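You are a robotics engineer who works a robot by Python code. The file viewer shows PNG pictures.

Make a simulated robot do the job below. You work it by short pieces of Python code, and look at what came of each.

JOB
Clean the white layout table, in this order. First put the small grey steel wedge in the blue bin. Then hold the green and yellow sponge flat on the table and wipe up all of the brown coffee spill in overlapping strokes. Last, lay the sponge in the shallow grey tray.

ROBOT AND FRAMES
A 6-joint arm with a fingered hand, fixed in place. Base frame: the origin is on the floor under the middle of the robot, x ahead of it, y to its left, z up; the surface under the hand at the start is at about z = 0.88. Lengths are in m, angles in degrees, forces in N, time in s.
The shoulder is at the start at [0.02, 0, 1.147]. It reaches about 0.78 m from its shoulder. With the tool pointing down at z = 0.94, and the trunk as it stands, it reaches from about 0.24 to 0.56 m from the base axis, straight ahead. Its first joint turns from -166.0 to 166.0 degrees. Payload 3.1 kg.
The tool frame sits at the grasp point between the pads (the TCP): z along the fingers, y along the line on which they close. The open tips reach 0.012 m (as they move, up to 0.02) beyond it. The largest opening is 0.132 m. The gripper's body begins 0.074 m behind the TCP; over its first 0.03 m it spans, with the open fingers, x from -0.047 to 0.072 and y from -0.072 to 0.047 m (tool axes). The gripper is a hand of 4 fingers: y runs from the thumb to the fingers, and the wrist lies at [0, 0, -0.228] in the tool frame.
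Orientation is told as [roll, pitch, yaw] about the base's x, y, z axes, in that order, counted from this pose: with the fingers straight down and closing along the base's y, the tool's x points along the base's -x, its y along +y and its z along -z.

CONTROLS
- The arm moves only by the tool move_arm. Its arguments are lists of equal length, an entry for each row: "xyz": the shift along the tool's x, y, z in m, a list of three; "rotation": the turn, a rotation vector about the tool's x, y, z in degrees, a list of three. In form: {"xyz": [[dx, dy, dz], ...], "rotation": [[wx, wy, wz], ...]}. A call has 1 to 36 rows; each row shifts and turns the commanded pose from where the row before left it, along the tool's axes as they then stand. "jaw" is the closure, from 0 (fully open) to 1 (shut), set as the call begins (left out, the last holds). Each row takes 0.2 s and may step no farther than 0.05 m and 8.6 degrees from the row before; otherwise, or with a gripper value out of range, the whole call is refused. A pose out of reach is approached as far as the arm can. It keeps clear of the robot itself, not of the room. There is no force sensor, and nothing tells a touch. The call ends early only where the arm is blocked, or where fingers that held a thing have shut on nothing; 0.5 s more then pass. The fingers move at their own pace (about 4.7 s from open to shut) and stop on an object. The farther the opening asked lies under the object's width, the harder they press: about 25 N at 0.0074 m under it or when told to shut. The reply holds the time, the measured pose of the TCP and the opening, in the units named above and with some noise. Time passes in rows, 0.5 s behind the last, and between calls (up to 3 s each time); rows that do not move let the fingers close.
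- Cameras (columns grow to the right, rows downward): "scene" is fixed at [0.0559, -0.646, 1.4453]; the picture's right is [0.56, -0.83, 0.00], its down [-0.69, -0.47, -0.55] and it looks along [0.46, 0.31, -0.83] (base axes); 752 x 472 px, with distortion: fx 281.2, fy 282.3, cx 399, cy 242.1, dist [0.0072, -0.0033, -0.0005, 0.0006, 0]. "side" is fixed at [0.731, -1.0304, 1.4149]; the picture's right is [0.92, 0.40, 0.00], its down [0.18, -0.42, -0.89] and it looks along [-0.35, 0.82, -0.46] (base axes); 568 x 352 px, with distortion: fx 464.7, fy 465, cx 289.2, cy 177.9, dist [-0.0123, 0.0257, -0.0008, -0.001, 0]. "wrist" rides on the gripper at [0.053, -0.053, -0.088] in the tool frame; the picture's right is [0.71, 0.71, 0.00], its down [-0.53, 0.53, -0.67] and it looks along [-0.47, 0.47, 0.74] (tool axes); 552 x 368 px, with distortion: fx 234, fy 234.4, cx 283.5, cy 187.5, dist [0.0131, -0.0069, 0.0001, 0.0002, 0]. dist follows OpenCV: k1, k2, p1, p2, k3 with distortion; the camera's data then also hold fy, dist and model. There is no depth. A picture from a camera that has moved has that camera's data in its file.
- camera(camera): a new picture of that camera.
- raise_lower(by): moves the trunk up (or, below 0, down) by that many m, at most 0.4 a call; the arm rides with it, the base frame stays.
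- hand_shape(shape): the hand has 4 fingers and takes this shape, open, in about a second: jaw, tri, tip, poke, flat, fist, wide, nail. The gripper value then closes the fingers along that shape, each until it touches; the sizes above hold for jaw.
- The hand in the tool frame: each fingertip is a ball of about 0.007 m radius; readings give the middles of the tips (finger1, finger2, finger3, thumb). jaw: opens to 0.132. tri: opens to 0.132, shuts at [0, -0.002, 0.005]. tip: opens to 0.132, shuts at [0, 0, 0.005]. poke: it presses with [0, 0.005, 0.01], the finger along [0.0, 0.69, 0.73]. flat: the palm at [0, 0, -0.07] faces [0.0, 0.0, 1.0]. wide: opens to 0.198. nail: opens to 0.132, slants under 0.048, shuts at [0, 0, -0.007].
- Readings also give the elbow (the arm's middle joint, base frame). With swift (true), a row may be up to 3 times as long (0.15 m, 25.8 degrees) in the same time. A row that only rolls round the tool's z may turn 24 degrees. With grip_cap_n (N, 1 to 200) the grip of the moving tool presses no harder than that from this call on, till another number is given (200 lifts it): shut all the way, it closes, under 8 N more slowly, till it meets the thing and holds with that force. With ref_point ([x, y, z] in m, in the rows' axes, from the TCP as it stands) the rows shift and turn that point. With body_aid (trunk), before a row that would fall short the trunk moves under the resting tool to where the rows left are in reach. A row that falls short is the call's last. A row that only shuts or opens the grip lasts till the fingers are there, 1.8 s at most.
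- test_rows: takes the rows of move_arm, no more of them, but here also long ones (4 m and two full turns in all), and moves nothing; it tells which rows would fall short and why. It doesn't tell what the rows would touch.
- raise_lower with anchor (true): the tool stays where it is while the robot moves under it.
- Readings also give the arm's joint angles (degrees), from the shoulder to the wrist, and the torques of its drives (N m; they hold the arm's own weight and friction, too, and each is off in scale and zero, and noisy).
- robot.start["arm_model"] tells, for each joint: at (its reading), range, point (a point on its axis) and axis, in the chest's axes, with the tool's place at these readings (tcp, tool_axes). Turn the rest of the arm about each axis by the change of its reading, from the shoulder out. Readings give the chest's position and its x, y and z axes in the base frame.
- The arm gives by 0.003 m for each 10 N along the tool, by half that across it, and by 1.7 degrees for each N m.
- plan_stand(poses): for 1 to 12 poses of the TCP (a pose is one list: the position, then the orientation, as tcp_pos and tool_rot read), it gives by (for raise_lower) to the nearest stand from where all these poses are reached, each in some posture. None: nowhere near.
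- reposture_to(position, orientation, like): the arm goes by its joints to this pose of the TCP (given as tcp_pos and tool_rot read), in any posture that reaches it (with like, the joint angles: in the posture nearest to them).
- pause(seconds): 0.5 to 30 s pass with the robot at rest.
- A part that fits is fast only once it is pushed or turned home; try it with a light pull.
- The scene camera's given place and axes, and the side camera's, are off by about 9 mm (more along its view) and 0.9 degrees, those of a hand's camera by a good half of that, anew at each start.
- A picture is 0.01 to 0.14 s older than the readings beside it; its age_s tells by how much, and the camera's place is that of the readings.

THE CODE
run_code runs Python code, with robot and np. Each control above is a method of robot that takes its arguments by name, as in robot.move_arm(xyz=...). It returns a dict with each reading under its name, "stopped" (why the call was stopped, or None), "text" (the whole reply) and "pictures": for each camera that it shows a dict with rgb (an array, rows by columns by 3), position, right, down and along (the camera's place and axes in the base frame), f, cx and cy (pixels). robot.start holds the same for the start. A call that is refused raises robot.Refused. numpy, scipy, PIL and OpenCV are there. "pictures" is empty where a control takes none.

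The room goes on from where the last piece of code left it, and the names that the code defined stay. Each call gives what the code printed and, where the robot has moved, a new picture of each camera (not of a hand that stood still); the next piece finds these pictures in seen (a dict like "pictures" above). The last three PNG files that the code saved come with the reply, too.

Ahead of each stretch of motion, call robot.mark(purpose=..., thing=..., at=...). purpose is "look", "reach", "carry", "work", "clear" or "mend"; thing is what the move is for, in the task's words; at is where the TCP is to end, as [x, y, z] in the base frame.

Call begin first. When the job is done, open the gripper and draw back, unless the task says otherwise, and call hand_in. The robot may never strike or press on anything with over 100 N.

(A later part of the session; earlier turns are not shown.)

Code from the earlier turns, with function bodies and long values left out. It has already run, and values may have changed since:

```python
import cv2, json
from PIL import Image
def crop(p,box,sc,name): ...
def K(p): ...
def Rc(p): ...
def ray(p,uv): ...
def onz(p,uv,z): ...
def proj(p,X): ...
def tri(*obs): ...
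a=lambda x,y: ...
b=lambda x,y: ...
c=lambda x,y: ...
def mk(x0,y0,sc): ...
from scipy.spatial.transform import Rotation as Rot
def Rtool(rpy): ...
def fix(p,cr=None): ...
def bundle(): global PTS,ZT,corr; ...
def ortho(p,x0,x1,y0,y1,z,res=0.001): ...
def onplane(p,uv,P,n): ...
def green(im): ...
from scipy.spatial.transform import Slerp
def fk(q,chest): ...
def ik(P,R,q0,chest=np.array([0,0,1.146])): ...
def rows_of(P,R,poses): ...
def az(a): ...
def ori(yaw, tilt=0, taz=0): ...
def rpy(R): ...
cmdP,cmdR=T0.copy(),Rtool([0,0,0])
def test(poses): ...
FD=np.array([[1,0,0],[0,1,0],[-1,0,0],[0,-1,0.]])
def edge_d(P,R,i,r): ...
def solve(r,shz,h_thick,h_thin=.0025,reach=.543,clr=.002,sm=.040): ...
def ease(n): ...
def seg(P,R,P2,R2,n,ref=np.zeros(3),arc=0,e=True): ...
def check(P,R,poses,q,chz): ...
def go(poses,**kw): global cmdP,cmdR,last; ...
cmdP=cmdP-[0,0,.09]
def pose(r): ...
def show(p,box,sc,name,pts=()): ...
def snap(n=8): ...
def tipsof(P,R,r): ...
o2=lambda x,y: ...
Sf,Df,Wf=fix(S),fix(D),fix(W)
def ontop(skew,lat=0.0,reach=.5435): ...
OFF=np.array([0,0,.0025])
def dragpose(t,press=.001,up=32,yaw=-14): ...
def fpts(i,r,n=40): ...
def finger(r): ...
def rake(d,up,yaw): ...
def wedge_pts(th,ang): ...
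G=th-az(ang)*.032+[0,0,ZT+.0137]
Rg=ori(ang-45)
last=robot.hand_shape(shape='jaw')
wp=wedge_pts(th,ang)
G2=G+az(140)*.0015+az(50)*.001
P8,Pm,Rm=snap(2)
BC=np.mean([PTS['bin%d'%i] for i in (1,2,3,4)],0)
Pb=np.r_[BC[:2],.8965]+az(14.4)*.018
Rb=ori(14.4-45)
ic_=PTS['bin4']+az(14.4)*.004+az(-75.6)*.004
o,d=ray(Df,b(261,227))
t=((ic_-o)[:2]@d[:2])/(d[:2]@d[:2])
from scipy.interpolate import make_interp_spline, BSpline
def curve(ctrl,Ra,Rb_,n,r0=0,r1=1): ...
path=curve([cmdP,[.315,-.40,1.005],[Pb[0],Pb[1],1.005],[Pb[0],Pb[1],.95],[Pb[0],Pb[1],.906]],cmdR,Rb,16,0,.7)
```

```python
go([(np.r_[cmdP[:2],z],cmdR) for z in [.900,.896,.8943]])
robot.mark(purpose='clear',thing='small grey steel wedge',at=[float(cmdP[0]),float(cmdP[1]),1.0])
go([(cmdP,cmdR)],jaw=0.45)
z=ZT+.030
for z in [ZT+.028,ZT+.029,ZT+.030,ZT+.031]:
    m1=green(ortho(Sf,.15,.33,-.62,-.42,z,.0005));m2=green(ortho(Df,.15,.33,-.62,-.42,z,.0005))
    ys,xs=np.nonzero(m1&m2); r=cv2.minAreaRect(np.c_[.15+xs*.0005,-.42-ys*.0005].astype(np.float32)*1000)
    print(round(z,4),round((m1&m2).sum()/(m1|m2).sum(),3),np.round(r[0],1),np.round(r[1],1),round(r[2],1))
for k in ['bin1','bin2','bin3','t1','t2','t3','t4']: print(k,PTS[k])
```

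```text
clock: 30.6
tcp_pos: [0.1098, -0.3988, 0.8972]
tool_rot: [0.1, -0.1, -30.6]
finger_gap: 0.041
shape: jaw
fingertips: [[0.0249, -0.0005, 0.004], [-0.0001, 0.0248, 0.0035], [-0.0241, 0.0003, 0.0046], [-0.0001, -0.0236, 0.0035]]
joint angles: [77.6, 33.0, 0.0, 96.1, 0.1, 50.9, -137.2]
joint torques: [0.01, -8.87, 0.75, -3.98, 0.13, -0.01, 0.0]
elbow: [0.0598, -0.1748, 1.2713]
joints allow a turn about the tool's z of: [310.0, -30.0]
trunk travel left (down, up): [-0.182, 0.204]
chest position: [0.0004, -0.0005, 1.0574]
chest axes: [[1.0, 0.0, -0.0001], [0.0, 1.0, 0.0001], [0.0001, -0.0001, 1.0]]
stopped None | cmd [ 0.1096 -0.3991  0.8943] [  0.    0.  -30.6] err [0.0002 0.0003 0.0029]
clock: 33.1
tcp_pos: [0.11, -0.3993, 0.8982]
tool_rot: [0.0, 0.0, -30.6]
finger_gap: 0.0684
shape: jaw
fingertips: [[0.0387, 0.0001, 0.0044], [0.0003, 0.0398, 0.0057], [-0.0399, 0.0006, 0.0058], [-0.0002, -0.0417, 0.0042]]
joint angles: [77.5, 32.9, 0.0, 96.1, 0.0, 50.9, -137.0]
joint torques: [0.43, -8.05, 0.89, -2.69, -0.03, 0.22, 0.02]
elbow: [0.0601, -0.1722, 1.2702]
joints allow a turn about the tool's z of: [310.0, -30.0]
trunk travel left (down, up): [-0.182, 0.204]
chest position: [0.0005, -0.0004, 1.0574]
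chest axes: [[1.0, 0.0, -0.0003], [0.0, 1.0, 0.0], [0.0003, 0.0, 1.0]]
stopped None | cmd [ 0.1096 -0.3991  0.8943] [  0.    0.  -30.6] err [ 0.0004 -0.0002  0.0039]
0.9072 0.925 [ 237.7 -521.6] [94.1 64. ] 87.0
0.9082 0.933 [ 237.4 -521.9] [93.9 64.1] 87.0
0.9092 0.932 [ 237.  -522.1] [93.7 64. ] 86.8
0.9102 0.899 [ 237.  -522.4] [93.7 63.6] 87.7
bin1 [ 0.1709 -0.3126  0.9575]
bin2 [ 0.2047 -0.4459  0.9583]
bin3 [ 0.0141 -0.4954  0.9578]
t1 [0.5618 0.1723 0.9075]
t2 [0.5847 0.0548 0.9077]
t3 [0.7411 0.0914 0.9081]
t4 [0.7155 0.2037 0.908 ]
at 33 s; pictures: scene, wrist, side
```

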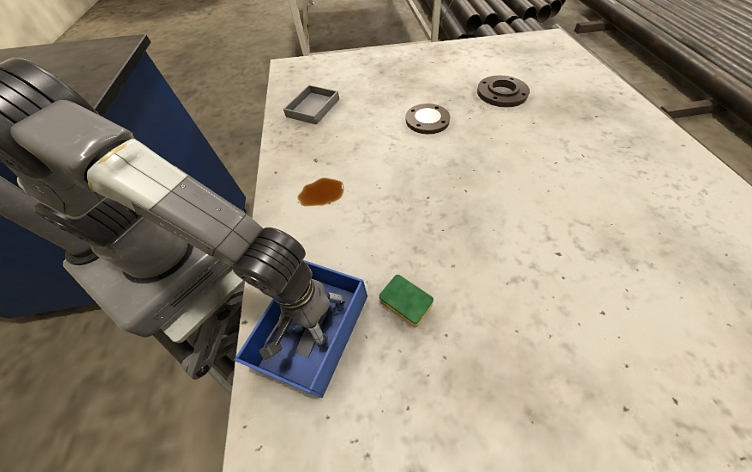

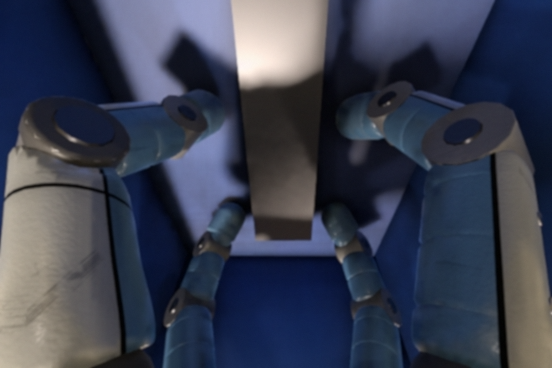

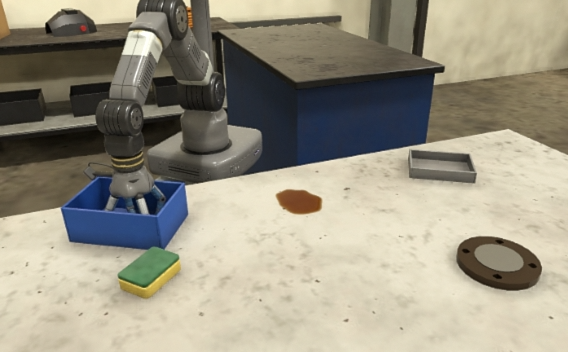

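```python
last=robot.raise_lower(by=0.09); print(last['text']); cmdP=cmdP+[0,0,.09]; print('err',np.array(last['tcp_pos'])-cmdP)
CH=last['chest position'][2]
SC=np.array([.2372,-.522,0]); Gs=SC+az(87)*.006+[0,0,ZT+.0165+.005]; Rs=ori(-93,5.5,-93)
def finger(r):
    return np.array([[.035,-.074],[np.interp(r,[.03,.073],[.0515,.059]),-.038],[np.interp(r,[.03,.073],[.044,.0685]),-.011],[r,.005]])
def fpts(i,r,n=12):
    f=finger(r); t=np.linspace(0,3,3*n+1)
    return np.interp(t,range(4),f[:,0])[:,None]*FD[i]+np.interp(t,range(4),f[:,1])[:,None]*[0,0,1]
def wall_clear(P,R,rs,corners,top):
    X=np.vstack([fpts(i,rs[i]) for i in range(4)]+[[[.06,-.06,-.09],[.07,-.07,-.105]]])@R.T+P; best=1
    for A,B in zip(corners,np.roll(corners,-1,0)):
        u=(B-A)[:2]; t=np.clip((X[:,:2]-A[:2])@u/(u@u),0,1); d=np.linalg.norm(X[:,:2]-A[:2]-t[:,None]*u,axis=1)
        best=min(best,np.hypot(d,np.maximum(0,X[:,2]-top)).min())
    return best-.009
binc=np.array([PTS['bin%d'%i] for i in (1,2,3,4)])
path=curve([cmdP,cmdP+[.005,-.005,.022],np.r_[Gs[:2],1.01],np.r_[Gs[:2],.94]],cmdR,Rs,12,0,.8)
check(cmdP,cmdR,path,last['joint angles'],CH); print([round(wall_clear(p,r,[.073]*4,binc,.958),3) for p,r in path])
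```

```text
clock: 34.8
tcp_pos: [0.1095, -0.4004, 0.9842]
tool_rot: [0.0, 0.0, -30.6]
finger_gap: 0.0731
shape: jaw
fingertips: [[0.0434, 0.0002, 0.005], [-0.0007, 0.0437, 0.005], [-0.043, -0.0004, 0.0049], [0.0006, -0.0433, 0.005]]
joint angles: [77.5, 33.2, 0.0, 96.1, 0.0, 50.7, -137.1]
joint torques: [0.56, -9.9, 0.79, -3.42, -0.04, 0.14, -0.01]
elbow: [0.0582, -0.1743, 1.3578]
trunk travel left (down, up): [-0.272, 0.114]
chest position: [0.0001, -0.0007, 1.1464]
chest axes: [[1.0, 0.0, -0.0004], [0.0, 1.0, 0.0004], [0.0004, -0.0004, 1.0]]
err [-0.0001 -0.0013 -0.0001]
rows 12 max step 0.02463945574867837 8.742179536701652
[ 0.113  -0.4023  0.9913] [  77   33    0   95    0   52 -133] 0.0 0.4185
[ 0.1218 -0.4105  0.9983] [  76   34    0   92    0   54 -127] 0.0 0.4278
[ 0.1347 -0.4223  1.0031] [  75   36    0   87    0   56 -120] 0.0 0.4408
[ 0.1504 -0.4366  1.0062] [  73   38    0   82    0   58 -111] 0.0 0.4564
[ 0.1677 -0.4525  1.0078] [  72   42    0   75    0   60 -101] 0.0 0.4738
[ 0.1859 -0.4691  1.008 ] [ 70  46   0  67  -1  63 -90] 0.0 0.4922
[ 0.2039 -0.4854  1.0042] [ 69  52   0  58  -1  66 -80] 0.0 0.5103
[ 0.2197 -0.4998  0.9945] [ 67  58   0  48  -2  69 -70] 0.0 0.5257
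[ 0.2305 -0.5096  0.979 ] [ 66  64   0  40  -3  71 -63] 0.0 0.5355
[ 0.2356 -0.5143  0.9623] [ 66  68   0  35  -3  72 -62] 0.0 0.5402
[ 0.2373 -0.5158  0.9485] [ 66  70   0  34  -3  71 -62] 0.0 0.5413
[ 0.2375 -0.516   0.94  ] [ 66  71   0  34  -3  70 -62] 0.0 0.5412
[np.float64(0.022), np.float64(0.027), np.float64(0.03), np.float64(0.035), np.float64(0.039), np.float64(0.043), np.float64(0.028), np.float64(0.02), np.float64(0.023), np.float64(0.026), np.float64(0.027), np.float64(0.027)]
at 35 s; pictures: scene, wrist, side
```

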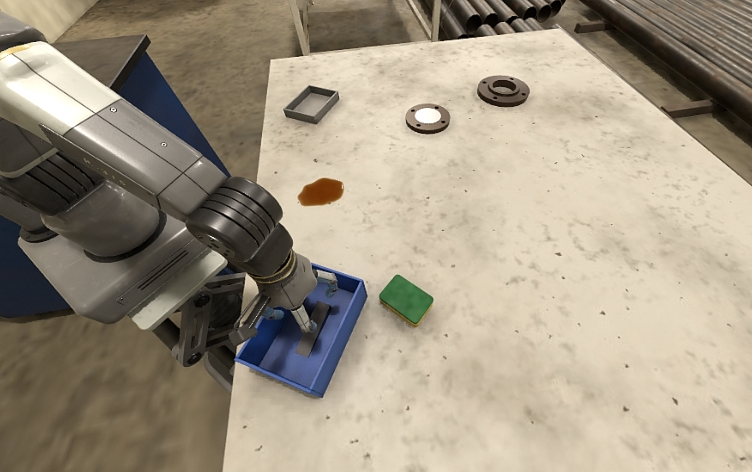

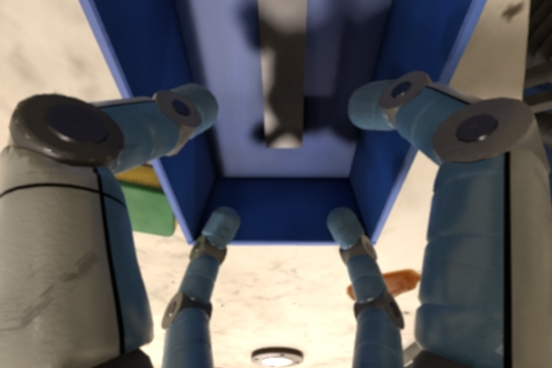

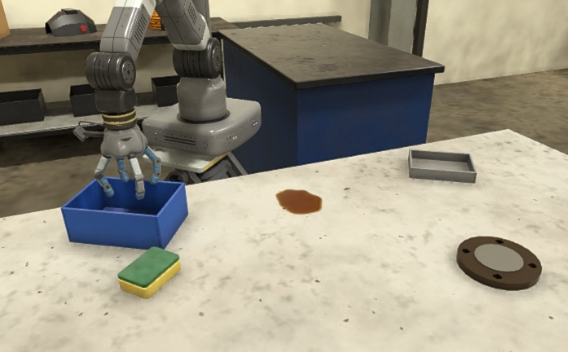

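```python
robot.mark(purpose='reach',thing='green and yellow sponge',at=Gs.tolist())
path=curve([cmdP,cmdP+[.005,-.005,.022],np.r_[Gs[:2],1.012],np.r_[Gs[:2],.935]],cmdR,Rs,13,0,.82)
go(path,jaw=0.03)
P9,Pm,Rm=snap(2)
def sponge_pts(C,ang,z): return [np.r_[C[:2],z]+az(ang)*i*.0475+az(ang+90)*j*.0325 for i,j in [(1,1),(1,0),(1,-1),(0,-1),(-1,-1),(-1,0),(-1,1),(0,1)]]
sp=sponge_pts(SC,87,ZT+.029)
show(P9['wrist'],(100,0,460,280),3,'c.png',sp)
im=ortho(fix(P9['wrist']),.15,.33,-.62,-.42,ZT+.029,.0005); m=green(im); ys,xs=np.nonzero(m); print(cv2.minAreaRect(np.c_[.15+xs*.0005,-.42-ys*.0005].astype(np.float32)*1000))
Image.fromarray(im).resize((720,800)).save('a.png')
```

```text
clock: 37.8
tcp_pos: [0.2378, -0.5165, 0.9358]
tool_rot: [0.1, -5.4, -93.0]
finger_gap: 0.1278
shape: jaw
fingertips: [[0.0703, 0.0002, 0.0048], [0.0001, 0.0697, 0.0048], [-0.0714, -0.0001, 0.0045], [0.0005, -0.0711, 0.0056]]
joint angles: [66.2, 70.9, 0.0, 34.8, -2.6, 69.3, -62.4]
joint torques: [0.35, -13.51, 0.8, -4.37, -0.07, 0.09, -0.01]
elbow: [0.1266, -0.251, 1.2045]
joints allow a turn about the tool's z of: [230.0, -110.0]
trunk travel left (down, up): [-0.272, 0.114]
chest position: [0.0005, -0.001, 1.1462]
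chest axes: [[1.0, 0.0, -0.0007], [0.0, 1.0, 0.0007], [0.0007, -0.0007, 1.0]]
stopped None | cmd [ 0.2375 -0.516   0.935 ] [  0.   -5.5 -93. ] err [ 0.0003 -0.0005  0.0008]
pose by camera data [ 0.238  -0.517   0.9358] [  0.1512  -5.5844 -92.9642] sd [0. 0. 0.] minus cmd [ 0.0005 -0.001   0.0008]
((225.20582580566406, -491.14111328125), (92.64114379882812, 181.62954711914062), 22.08717155456543)
at 38 s; pictures: scene, wrist, side, c.png, a.png
```

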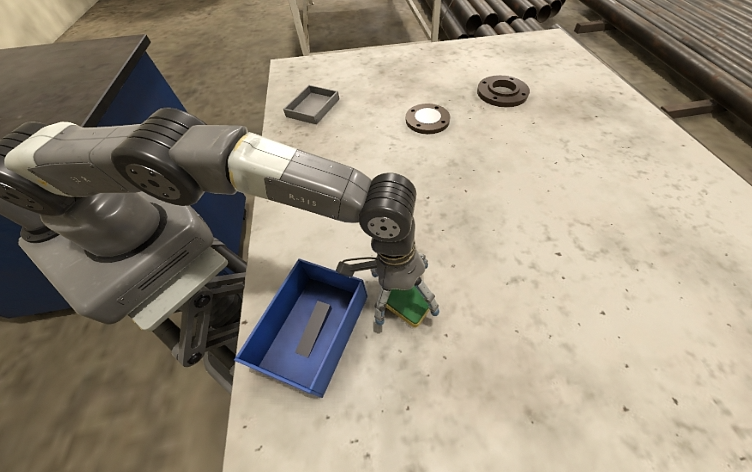

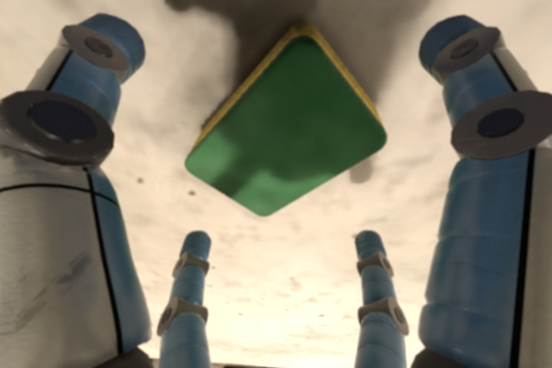

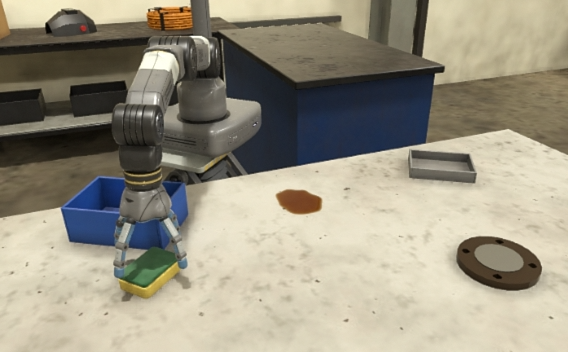

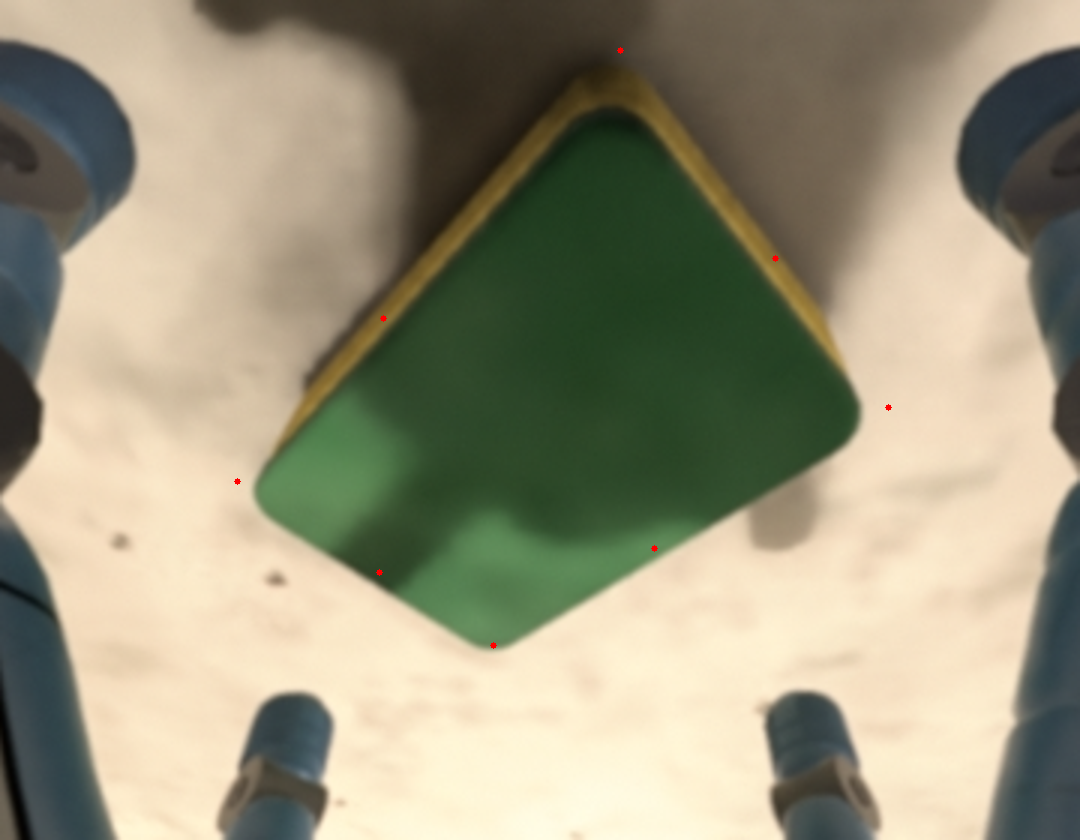

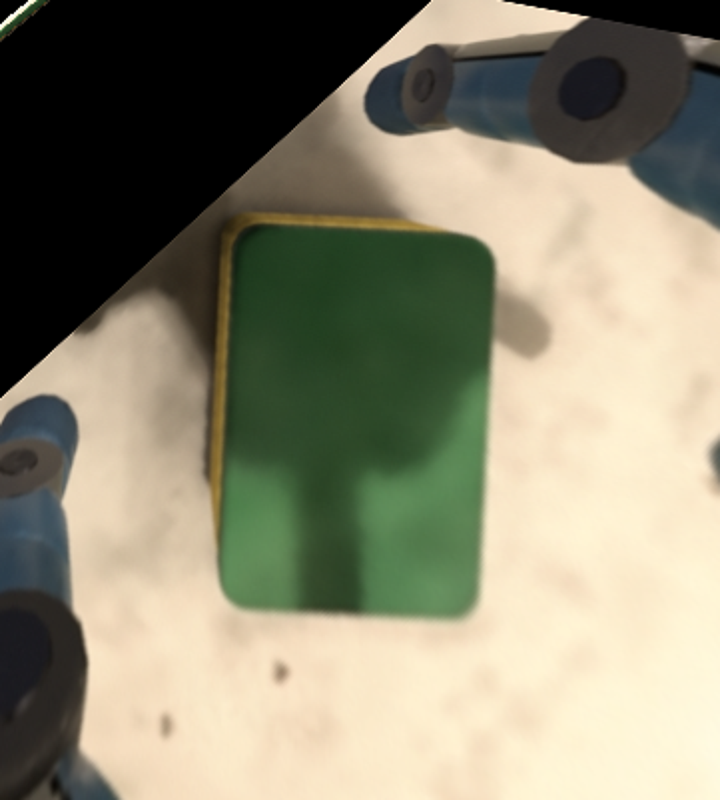

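```python
Gs=np.array([.2384,-.5178,ZT+.0165+.005-.0008]); Rs=ori(-93,6,-93)
go(seg(cmdP,cmdR,Gs,Rs,5))
go([(cmdP,cmdR)]*2,jaw=1.0)
P10,Pm,Rm=snap(2)
show(P10['side'],(95,205,205,305),9,'b.png'); show(P10['scene'],(350,245,460,345),9,'a.png')
```

```text
clock: 39.0
tcp_pos: [0.2381, -0.5187, 0.9]
tool_rot: [-0.1, -6.2, -92.9]
finger_gap: 0.1278
shape: jaw
fingertips: [[0.0703, 0.0002, 0.0048], [0.0001, 0.0697, 0.0048], [-0.0714, -0.0001, 0.0045], [0.0005, -0.0711, 0.0056]]
joint angles: [66.1, 74.5, 0.0, 35.3, -3.1, 64.8, -62.0]
joint torques: [0.1, -14.03, 0.83, -4.02, -0.11, -0.03, 0.06]
elbow: [0.1314, -0.2511, 1.1878]
joints allow a turn about the tool's z of: [230.0, -110.0]
trunk travel left (down, up): [-0.272, 0.114]
chest position: [0.0006, -0.001, 1.1462]
chest axes: [[1.0, 0.0, -0.0008], [0.0, 1.0, 0.0006], [0.0008, -0.0006, 1.0]]
stopped None | cmd [ 0.2384 -0.5178  0.8999] [  0.  -6. -93.] err [-0.0003 -0.0009  0.0001]
clock: 44.7
tcp_pos: [0.2382, -0.5187, 0.9004]
tool_rot: [-0.1, -6.2, -93.0]
finger_gap: 0.0766
shape: jaw
fingertips: [[0.0534, 0.0002, 0.0051], [0.0005, 0.0098, 0.0069], [-0.052, 0.0006, 0.0053], [0.0007, -0.0612, 0.0049]]
joint angles: [66.1, 74.4, 0.0, 35.3, -3.1, 64.8, -62.0]
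joint torques: [0.39, -13.71, 0.88, -4.07, -0.12, 0.11, 0.02]
elbow: [0.1314, -0.2511, 1.1878]
joints allow a turn about the tool's z of: [230.0, -110.0]
trunk travel left (down, up): [-0.272, 0.114]
chest position: [0.0006, -0.001, 1.1462]
chest axes: [[1.0, 0.0, -0.0008], [0.0, 1.0, 0.0007], [0.0008, -0.0007, 1.0]]
stopped None | cmd [ 0.2384 -0.5178  0.8999] [  0.  -6. -93.] err [-0.0002 -0.0009  0.0005]
pose by camera data [ 0.2374 -0.5186  0.9021] [  0.0621  -6.1701 -92.9225] sd [0.     0.     0.0002] minus cmd [-0.001  -0.0008  0.0021]
at 45 s; pictures: scene, wrist, side, b.png, a.png
```

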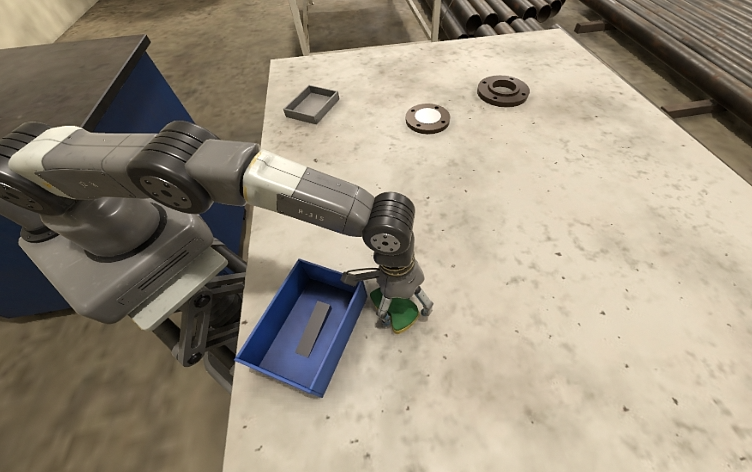

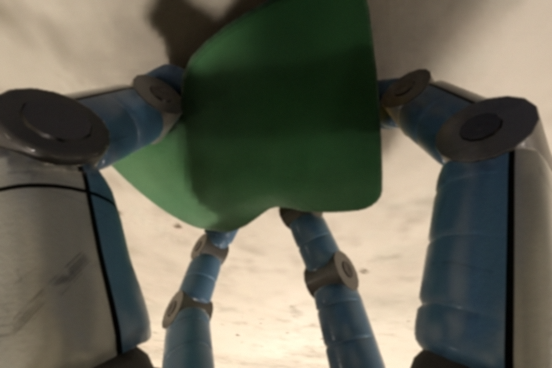

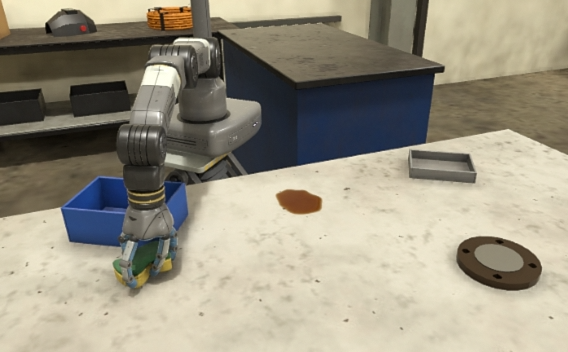

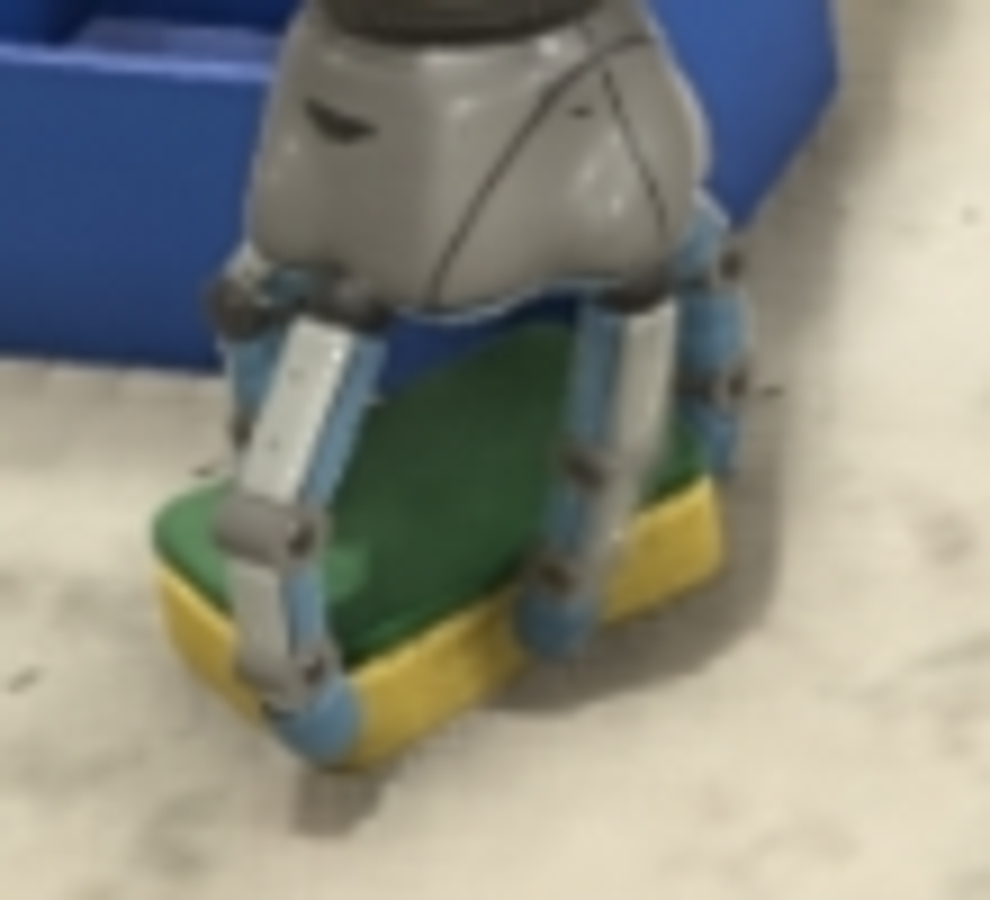

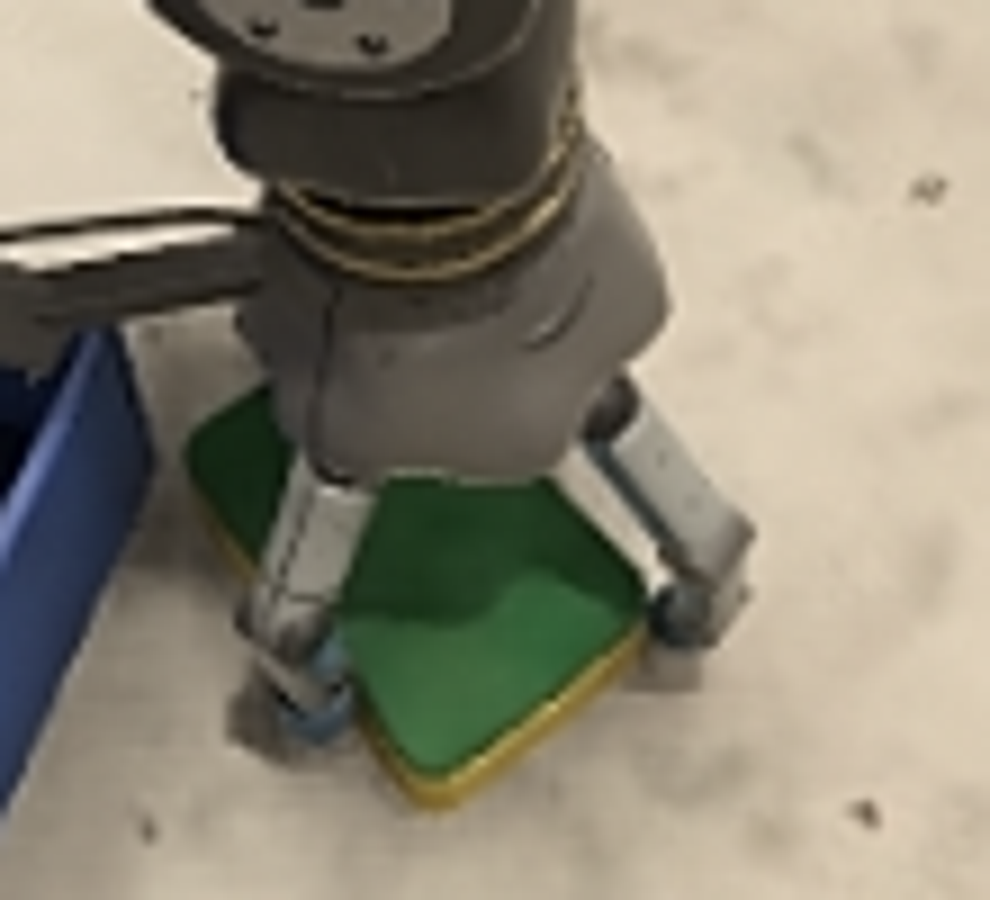

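```python
last=robot.pause(seconds=0.5); print(last['text'])
P10,Pm,Rm=snap(2)
show(P10['side'],(95,205,205,305),9,'b.png'); show(P10['scene'],(350,245,460,345),9,'a.png')
im=np.hstack([ortho(fix(P10[n]),.15,.33,-.62,-.42,ZT+.029,.0005) for n in ['wrist','scene','side']]); Image.fromarray(im).save('c.png')
```

```text
clock: 46.2
tcp_pos: [0.238, -0.5186, 0.9005]
tool_rot: [-0.2, -6.2, -93.0]
finger_gap: 0.0456
shape: jaw
fingertips: [[0.0171, -0.0001, -0.0002], [-0.0001, -0.0201, -0.0053], [-0.0073, 0.0001, -0.005], [-0.0001, -0.0428, 0.0045]]
joint angles: [66.1, 74.4, 0.0, 35.3, -3.2, 64.9, -61.9]
joint torques: [0.17, -13.24, 0.83, -4.11, -0.03, 0.03, 0.02]
elbow: [0.1314, -0.2511, 1.1878]
trunk travel left (down, up): [-0.272, 0.114]
chest position: [0.0005, -0.0009, 1.1462]
chest axes: [[1.0, 0.0, -0.0007], [0.0, 1.0, 0.0006], [0.0007, -0.0006, 1.0]]
pose by camera data [ 0.2372 -0.5177  0.9019] [ -0.1031  -6.2009 -92.9408] sd [0. 0. 0.] minus cmd [-0.0012  0.0001  0.002 ]
at 46 s; pictures: scene, wrist, side, b.png, a.png, c.png
```

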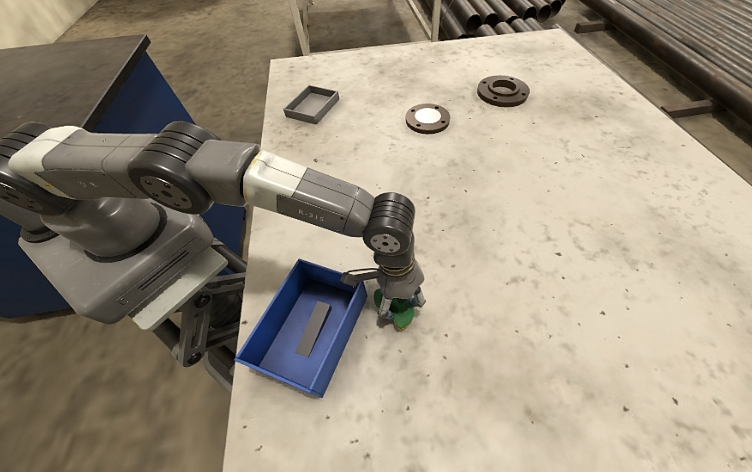

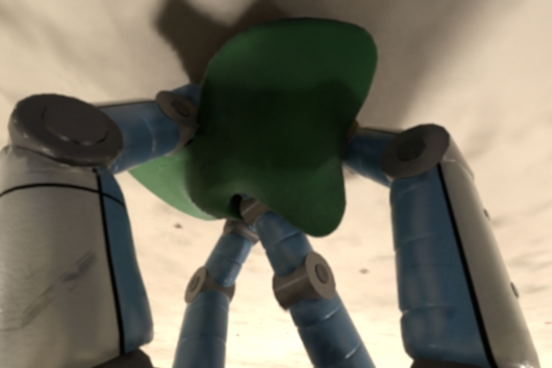

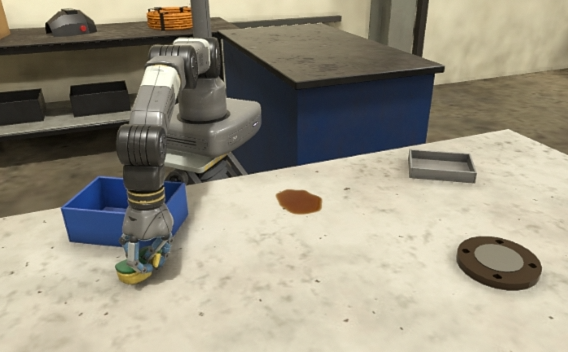

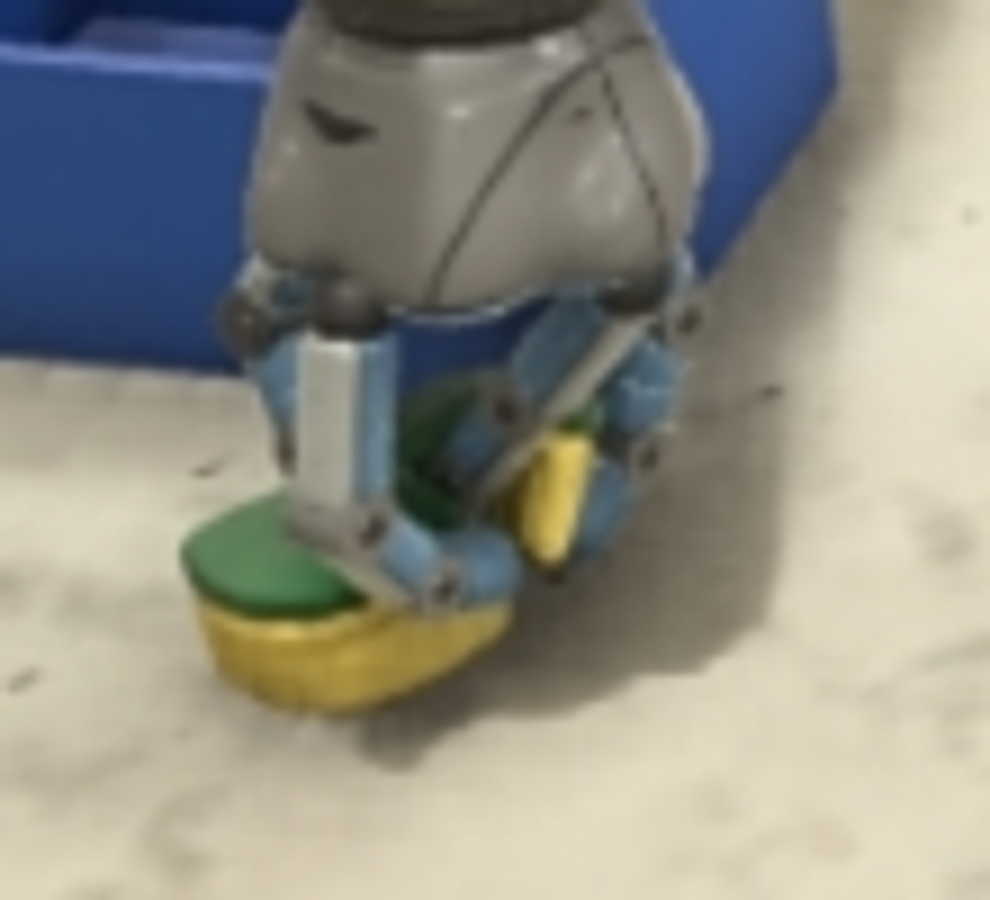

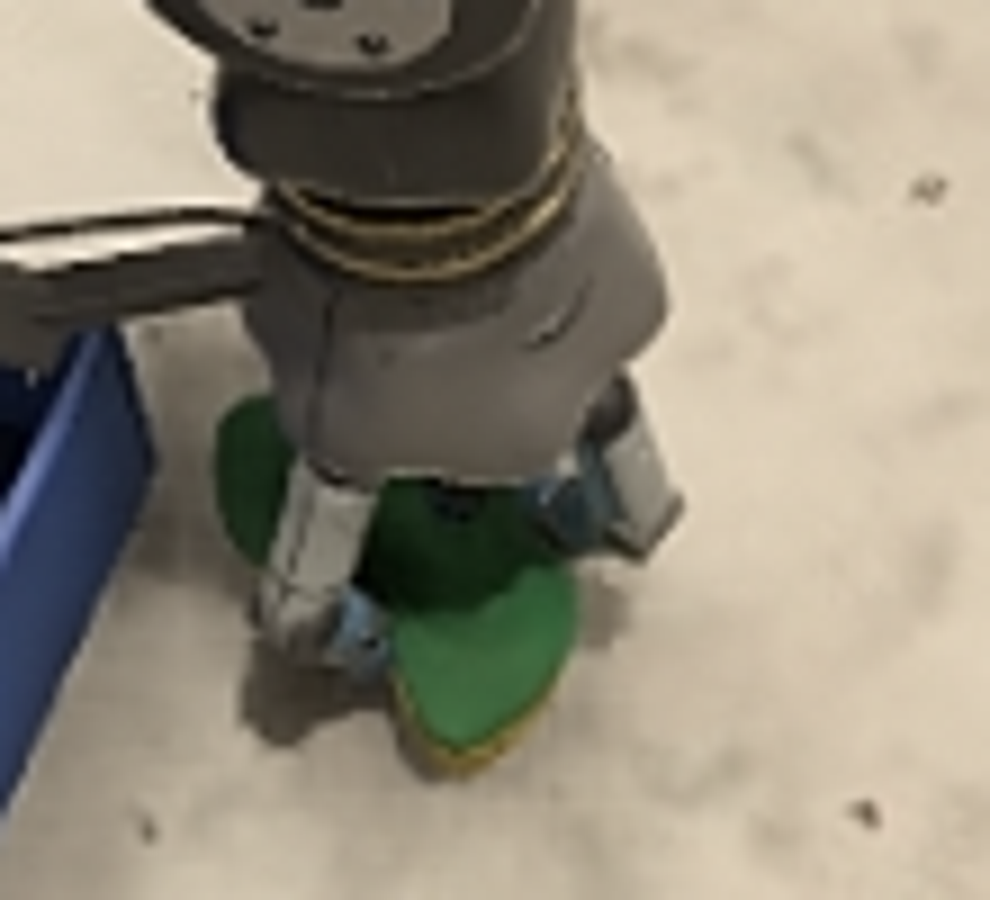

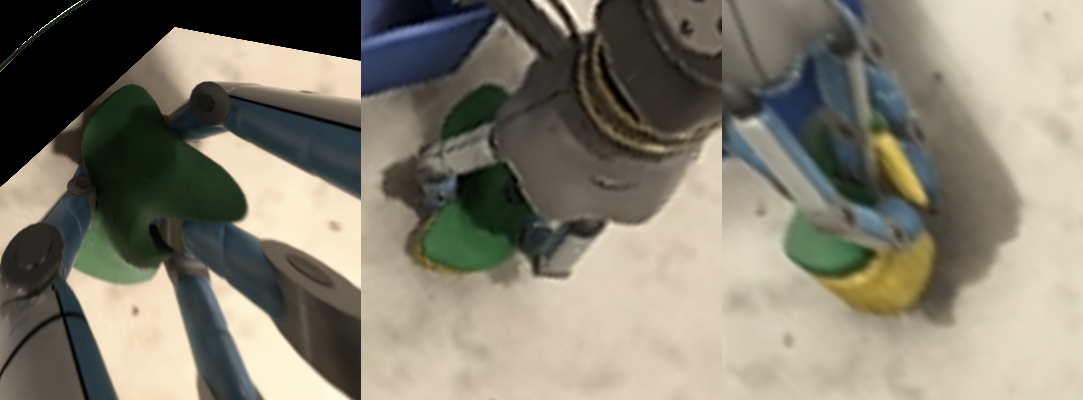

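```python
robot.mark(purpose='mend',thing='green and yellow sponge',at=cmdP.tolist())
go([(cmdP,cmdR)]*2,jaw=0.0)
P11,Pm,Rm=snap(2)
show(P11['side'],(95,205,205,305),9,'b.png'); show(P11['scene'],(350,245,460,345),9,'a.png')
im=np.hstack([ortho(fix(P11[n]),.15,.33,-.62,-.42,ZT+.029,.0005) for n in ['wrist','scene','side']]); Image.fromarray(im).save('c.png')
```

```text
clock: 47.7
tcp_pos: [0.2381, -0.5187, 0.9003]
tool_rot: [-0.1, -6.2, -93.0]
finger_gap: 0.1311
shape: jaw
fingertips: [[0.0733, -0.0004, 0.0047], [0.0003, 0.0725, 0.0053], [-0.0735, -0.0002, 0.0065], [0.0002, -0.0737, 0.0055]]
joint angles: [66.1, 74.4, 0.0, 35.3, -3.1, 64.8, -62.0]
joint torques: [0.26, -13.64, 0.84, -4.21, -0.08, 0.08, 0.03]
elbow: [0.1314, -0.2511, 1.1878]
joints allow a turn about the tool's z of: [230.0, -110.0]
trunk travel left (down, up): [-0.272, 0.114]
chest position: [0.0005, -0.001, 1.1462]
chest axes: [[1.0, 0.0, -0.0007], [0.0, 1.0, 0.0007], [0.0007, -0.0007, 1.0]]
stopped None | cmd [ 0.2384 -0.5178  0.8999] [  0.  -6. -93.] err [-0.0003 -0.0009  0.0004]
pose by camera data [ 0.2372 -0.5178  0.9017] [ -0.0692  -6.2114 -92.932 ] sd [0. 0. 0.] minus cmd [-0.0012 -0.      0.0017]
at 48 s; pictures: scene, wrist, side, b.png, a.png, c.png
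```

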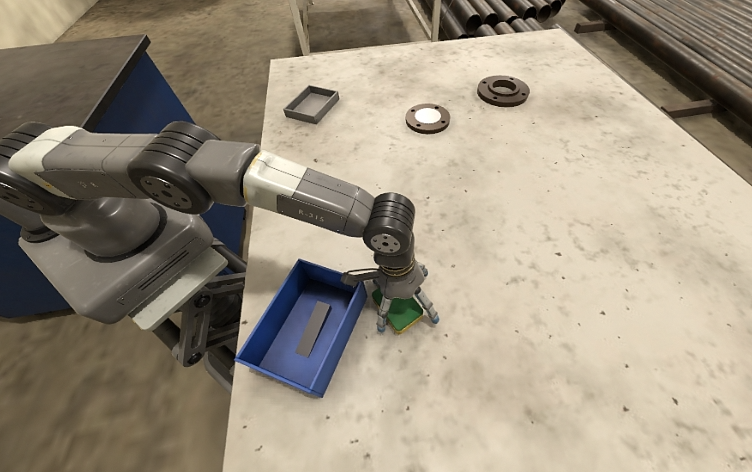

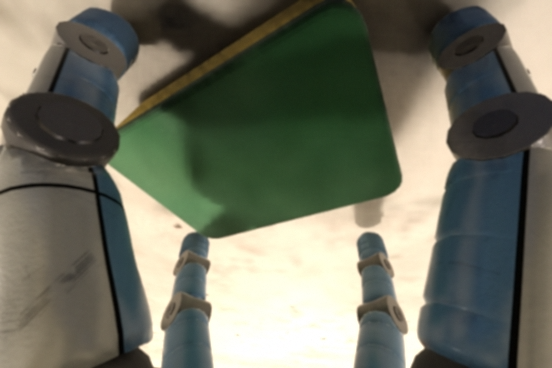

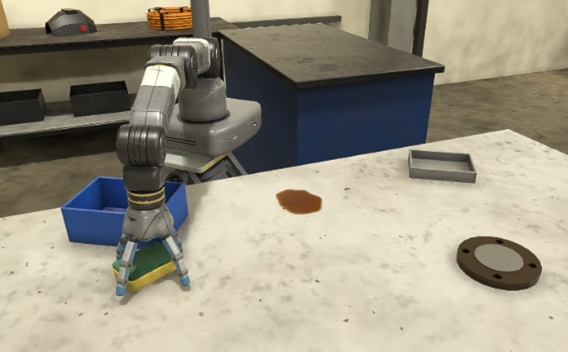

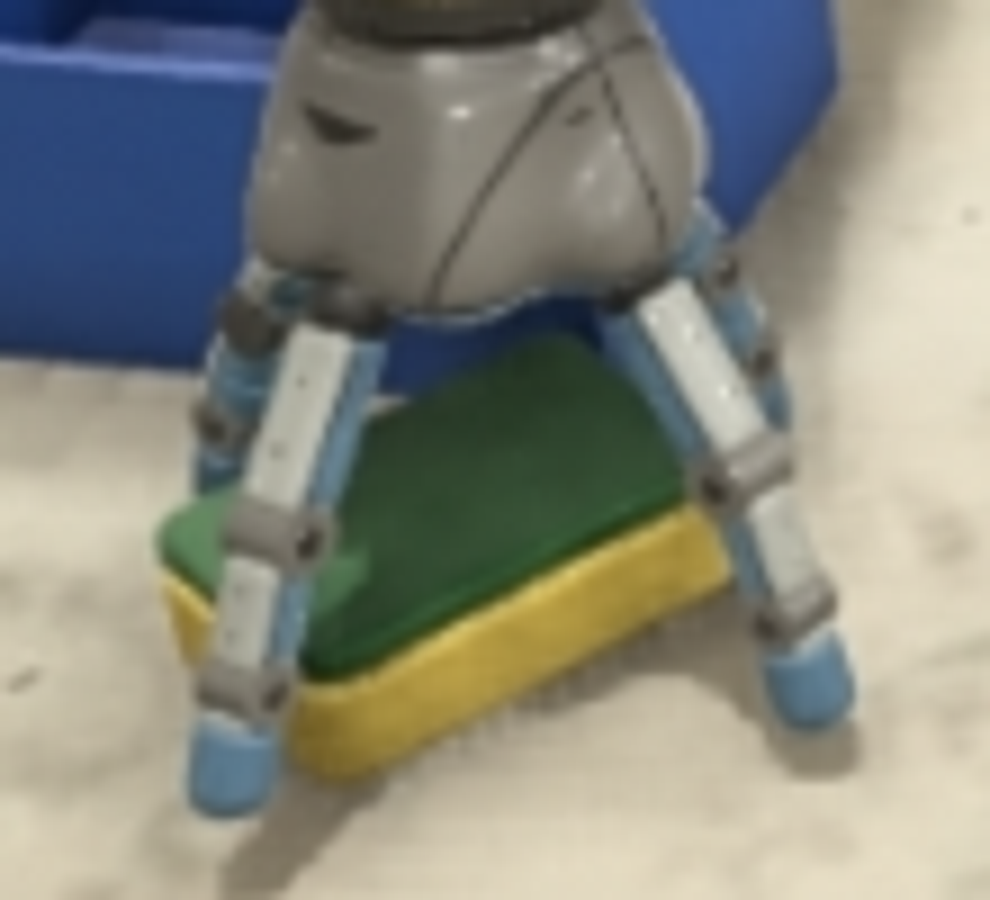

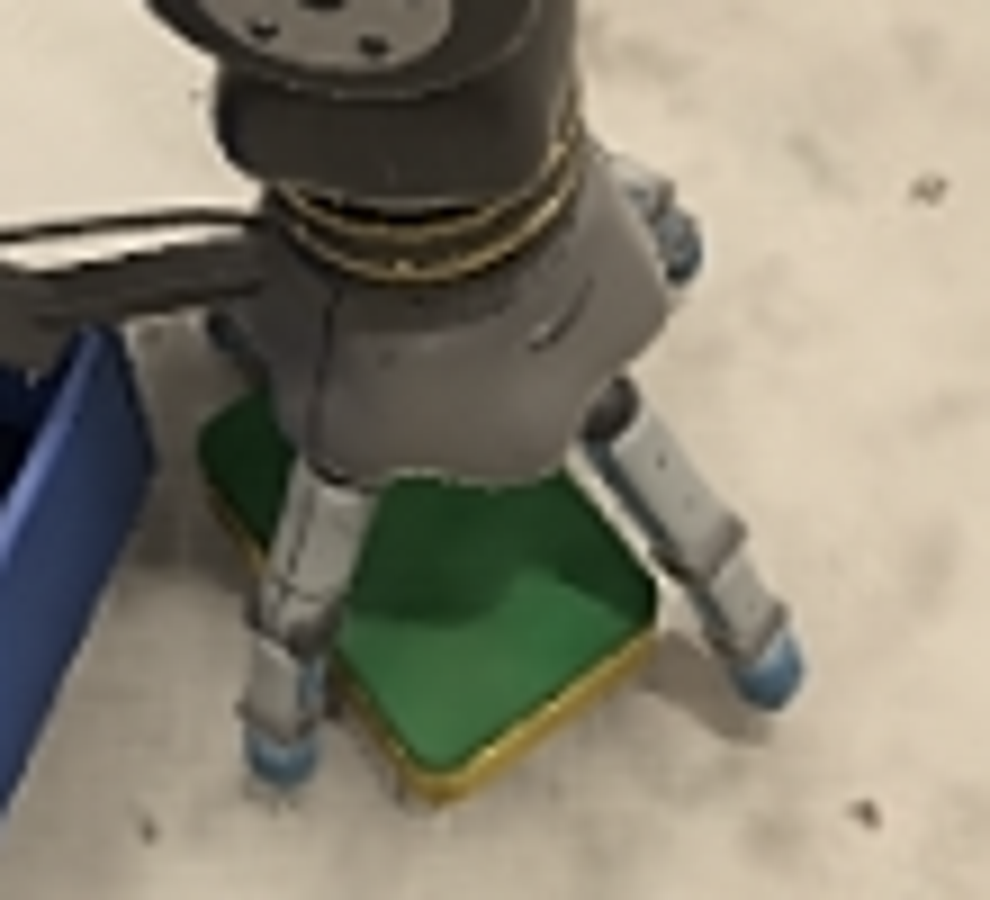

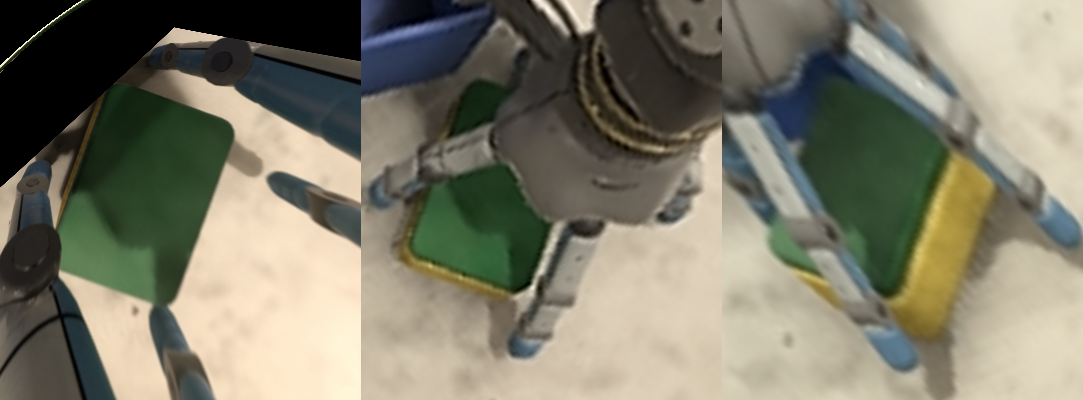

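```python
Gs=np.array([.2212,-.5160,.8995]); Rs=ori(-109,5.5,-109)
path=seg(cmdP,cmdR,Gs,Rs,4)
check(cmdP,cmdR,path,last['joint angles'],CH); print([round(wall_clear(p,r,[.073]*4,binc,.958),3) for p,r in path])
robot.mark(purpose='mend',thing='green and yellow sponge',at=Gs.tolist())
go(path)
go([(cmdP,cmdR)]*2,jaw=0.55,grip_cap_n=4)
def look_sponge():
    global P11,Pm,Rm
    P11,Pm,Rm=snap(2)
    for n,f in [('side','b.png'),('scene','a.png')]:
        u=proj(fix(P11[n]),Pm)[0].astype(int); show(P11[n],(u[0]-55,u[1]-55,u[0]+55,u[1]+45),8,f)
look_sponge()
```

```text
rows 4 max step 0.005460211919114269 5.052449181371547
[ 0.2352 -0.5175  0.8999] [ 66  75   0  35  -3  65 -59] 0.0 0.5407
[ 0.2298 -0.5169  0.8997] [ 66  74   0  36  -4  65 -54] 0.0 0.5396
[ 0.2244 -0.5163  0.8996] [ 67  74   0  37  -4  65 -49] 0.0 0.5386
[ 0.2212 -0.516   0.8995] [ 67  74   0  37  -4  65 -46] 0.0 0.5381
[np.float64(0.018), np.float64(0.019), np.float64(0.021), np.float64(0.02)]
clock: 49.1
tcp_pos: [0.2212, -0.5173, 0.8978]
tool_rot: [-0.1, -5.6, -109.2]
finger_gap: 0.131
shape: jaw
fingertips: [[0.0733, -0.0004, 0.0047], [0.0003, 0.0725, 0.0053], [-0.0735, -0.0002, 0.0065], [0.0002, -0.0737, 0.0055]]
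joint angles: [67.2, 73.4, 0.0, 37.8, -4.2, 64.7, -46.5]
joint torques: [-0.04, -13.53, 0.79, -4.48, -0.11, 0.12, -0.02]
elbow: [0.1246, -0.2543, 1.1937]
joints allow a turn about the tool's z of: [220.0, -120.0]
trunk travel left (down, up): [-0.272, 0.114]
chest position: [0.0004, -0.0009, 1.1462]
chest axes: [[1.0, 0.0, -0.0006], [0.0, 1.0, 0.0006], [0.0006, -0.0006, 1.0]]
stopped None | cmd [ 0.2212 -0.516   0.8995] [   0.    -5.5 -109. ] err [ 0.     -0.0013 -0.0017]
clock: 51.2
tcp_pos: [0.2212, -0.5174, 0.8981]
tool_rot: [-0.1, -5.6, -109.1]
finger_gap: 0.0633
shape: jaw
fingertips: [[0.0403, 0.0004, 0.0052], [0.0, 0.0298, 0.0049], [-0.0415, 0.0, 0.0045], [0.0004, -0.0393, 0.0054]]
joint angles: [67.2, 73.4, 0.0, 37.8, -4.2, 64.7, -46.6]
joint torques: [0.21, -13.51, 0.86, -4.21, -0.08, 0.1, 0.02]
elbow: [0.1246, -0.2543, 1.1937]
joints allow a turn about the tool's z of: [220.0, -120.0]
trunk travel left (down, up): [-0.272, 0.114]
chest position: [0.0005, -0.001, 1.1462]
chest axes: [[1.0, 0.0, -0.0007], [0.0, 1.0, 0.0007], [0.0007, -0.0007, 1.0]]
stopped None | cmd [ 0.2212 -0.516   0.8995] [   0.    -5.5 -109. ] err [ 0.     -0.0014 -0.0014]
pose by camera data [ 0.2217 -0.5182  0.8994] [  -0.0145   -5.5912 -108.9633] sd [0. 0. 0.] minus cmd [ 0.0005 -0.0022 -0.0001]
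at 51 s; pictures: scene, wrist, side, b.png, a.png
```

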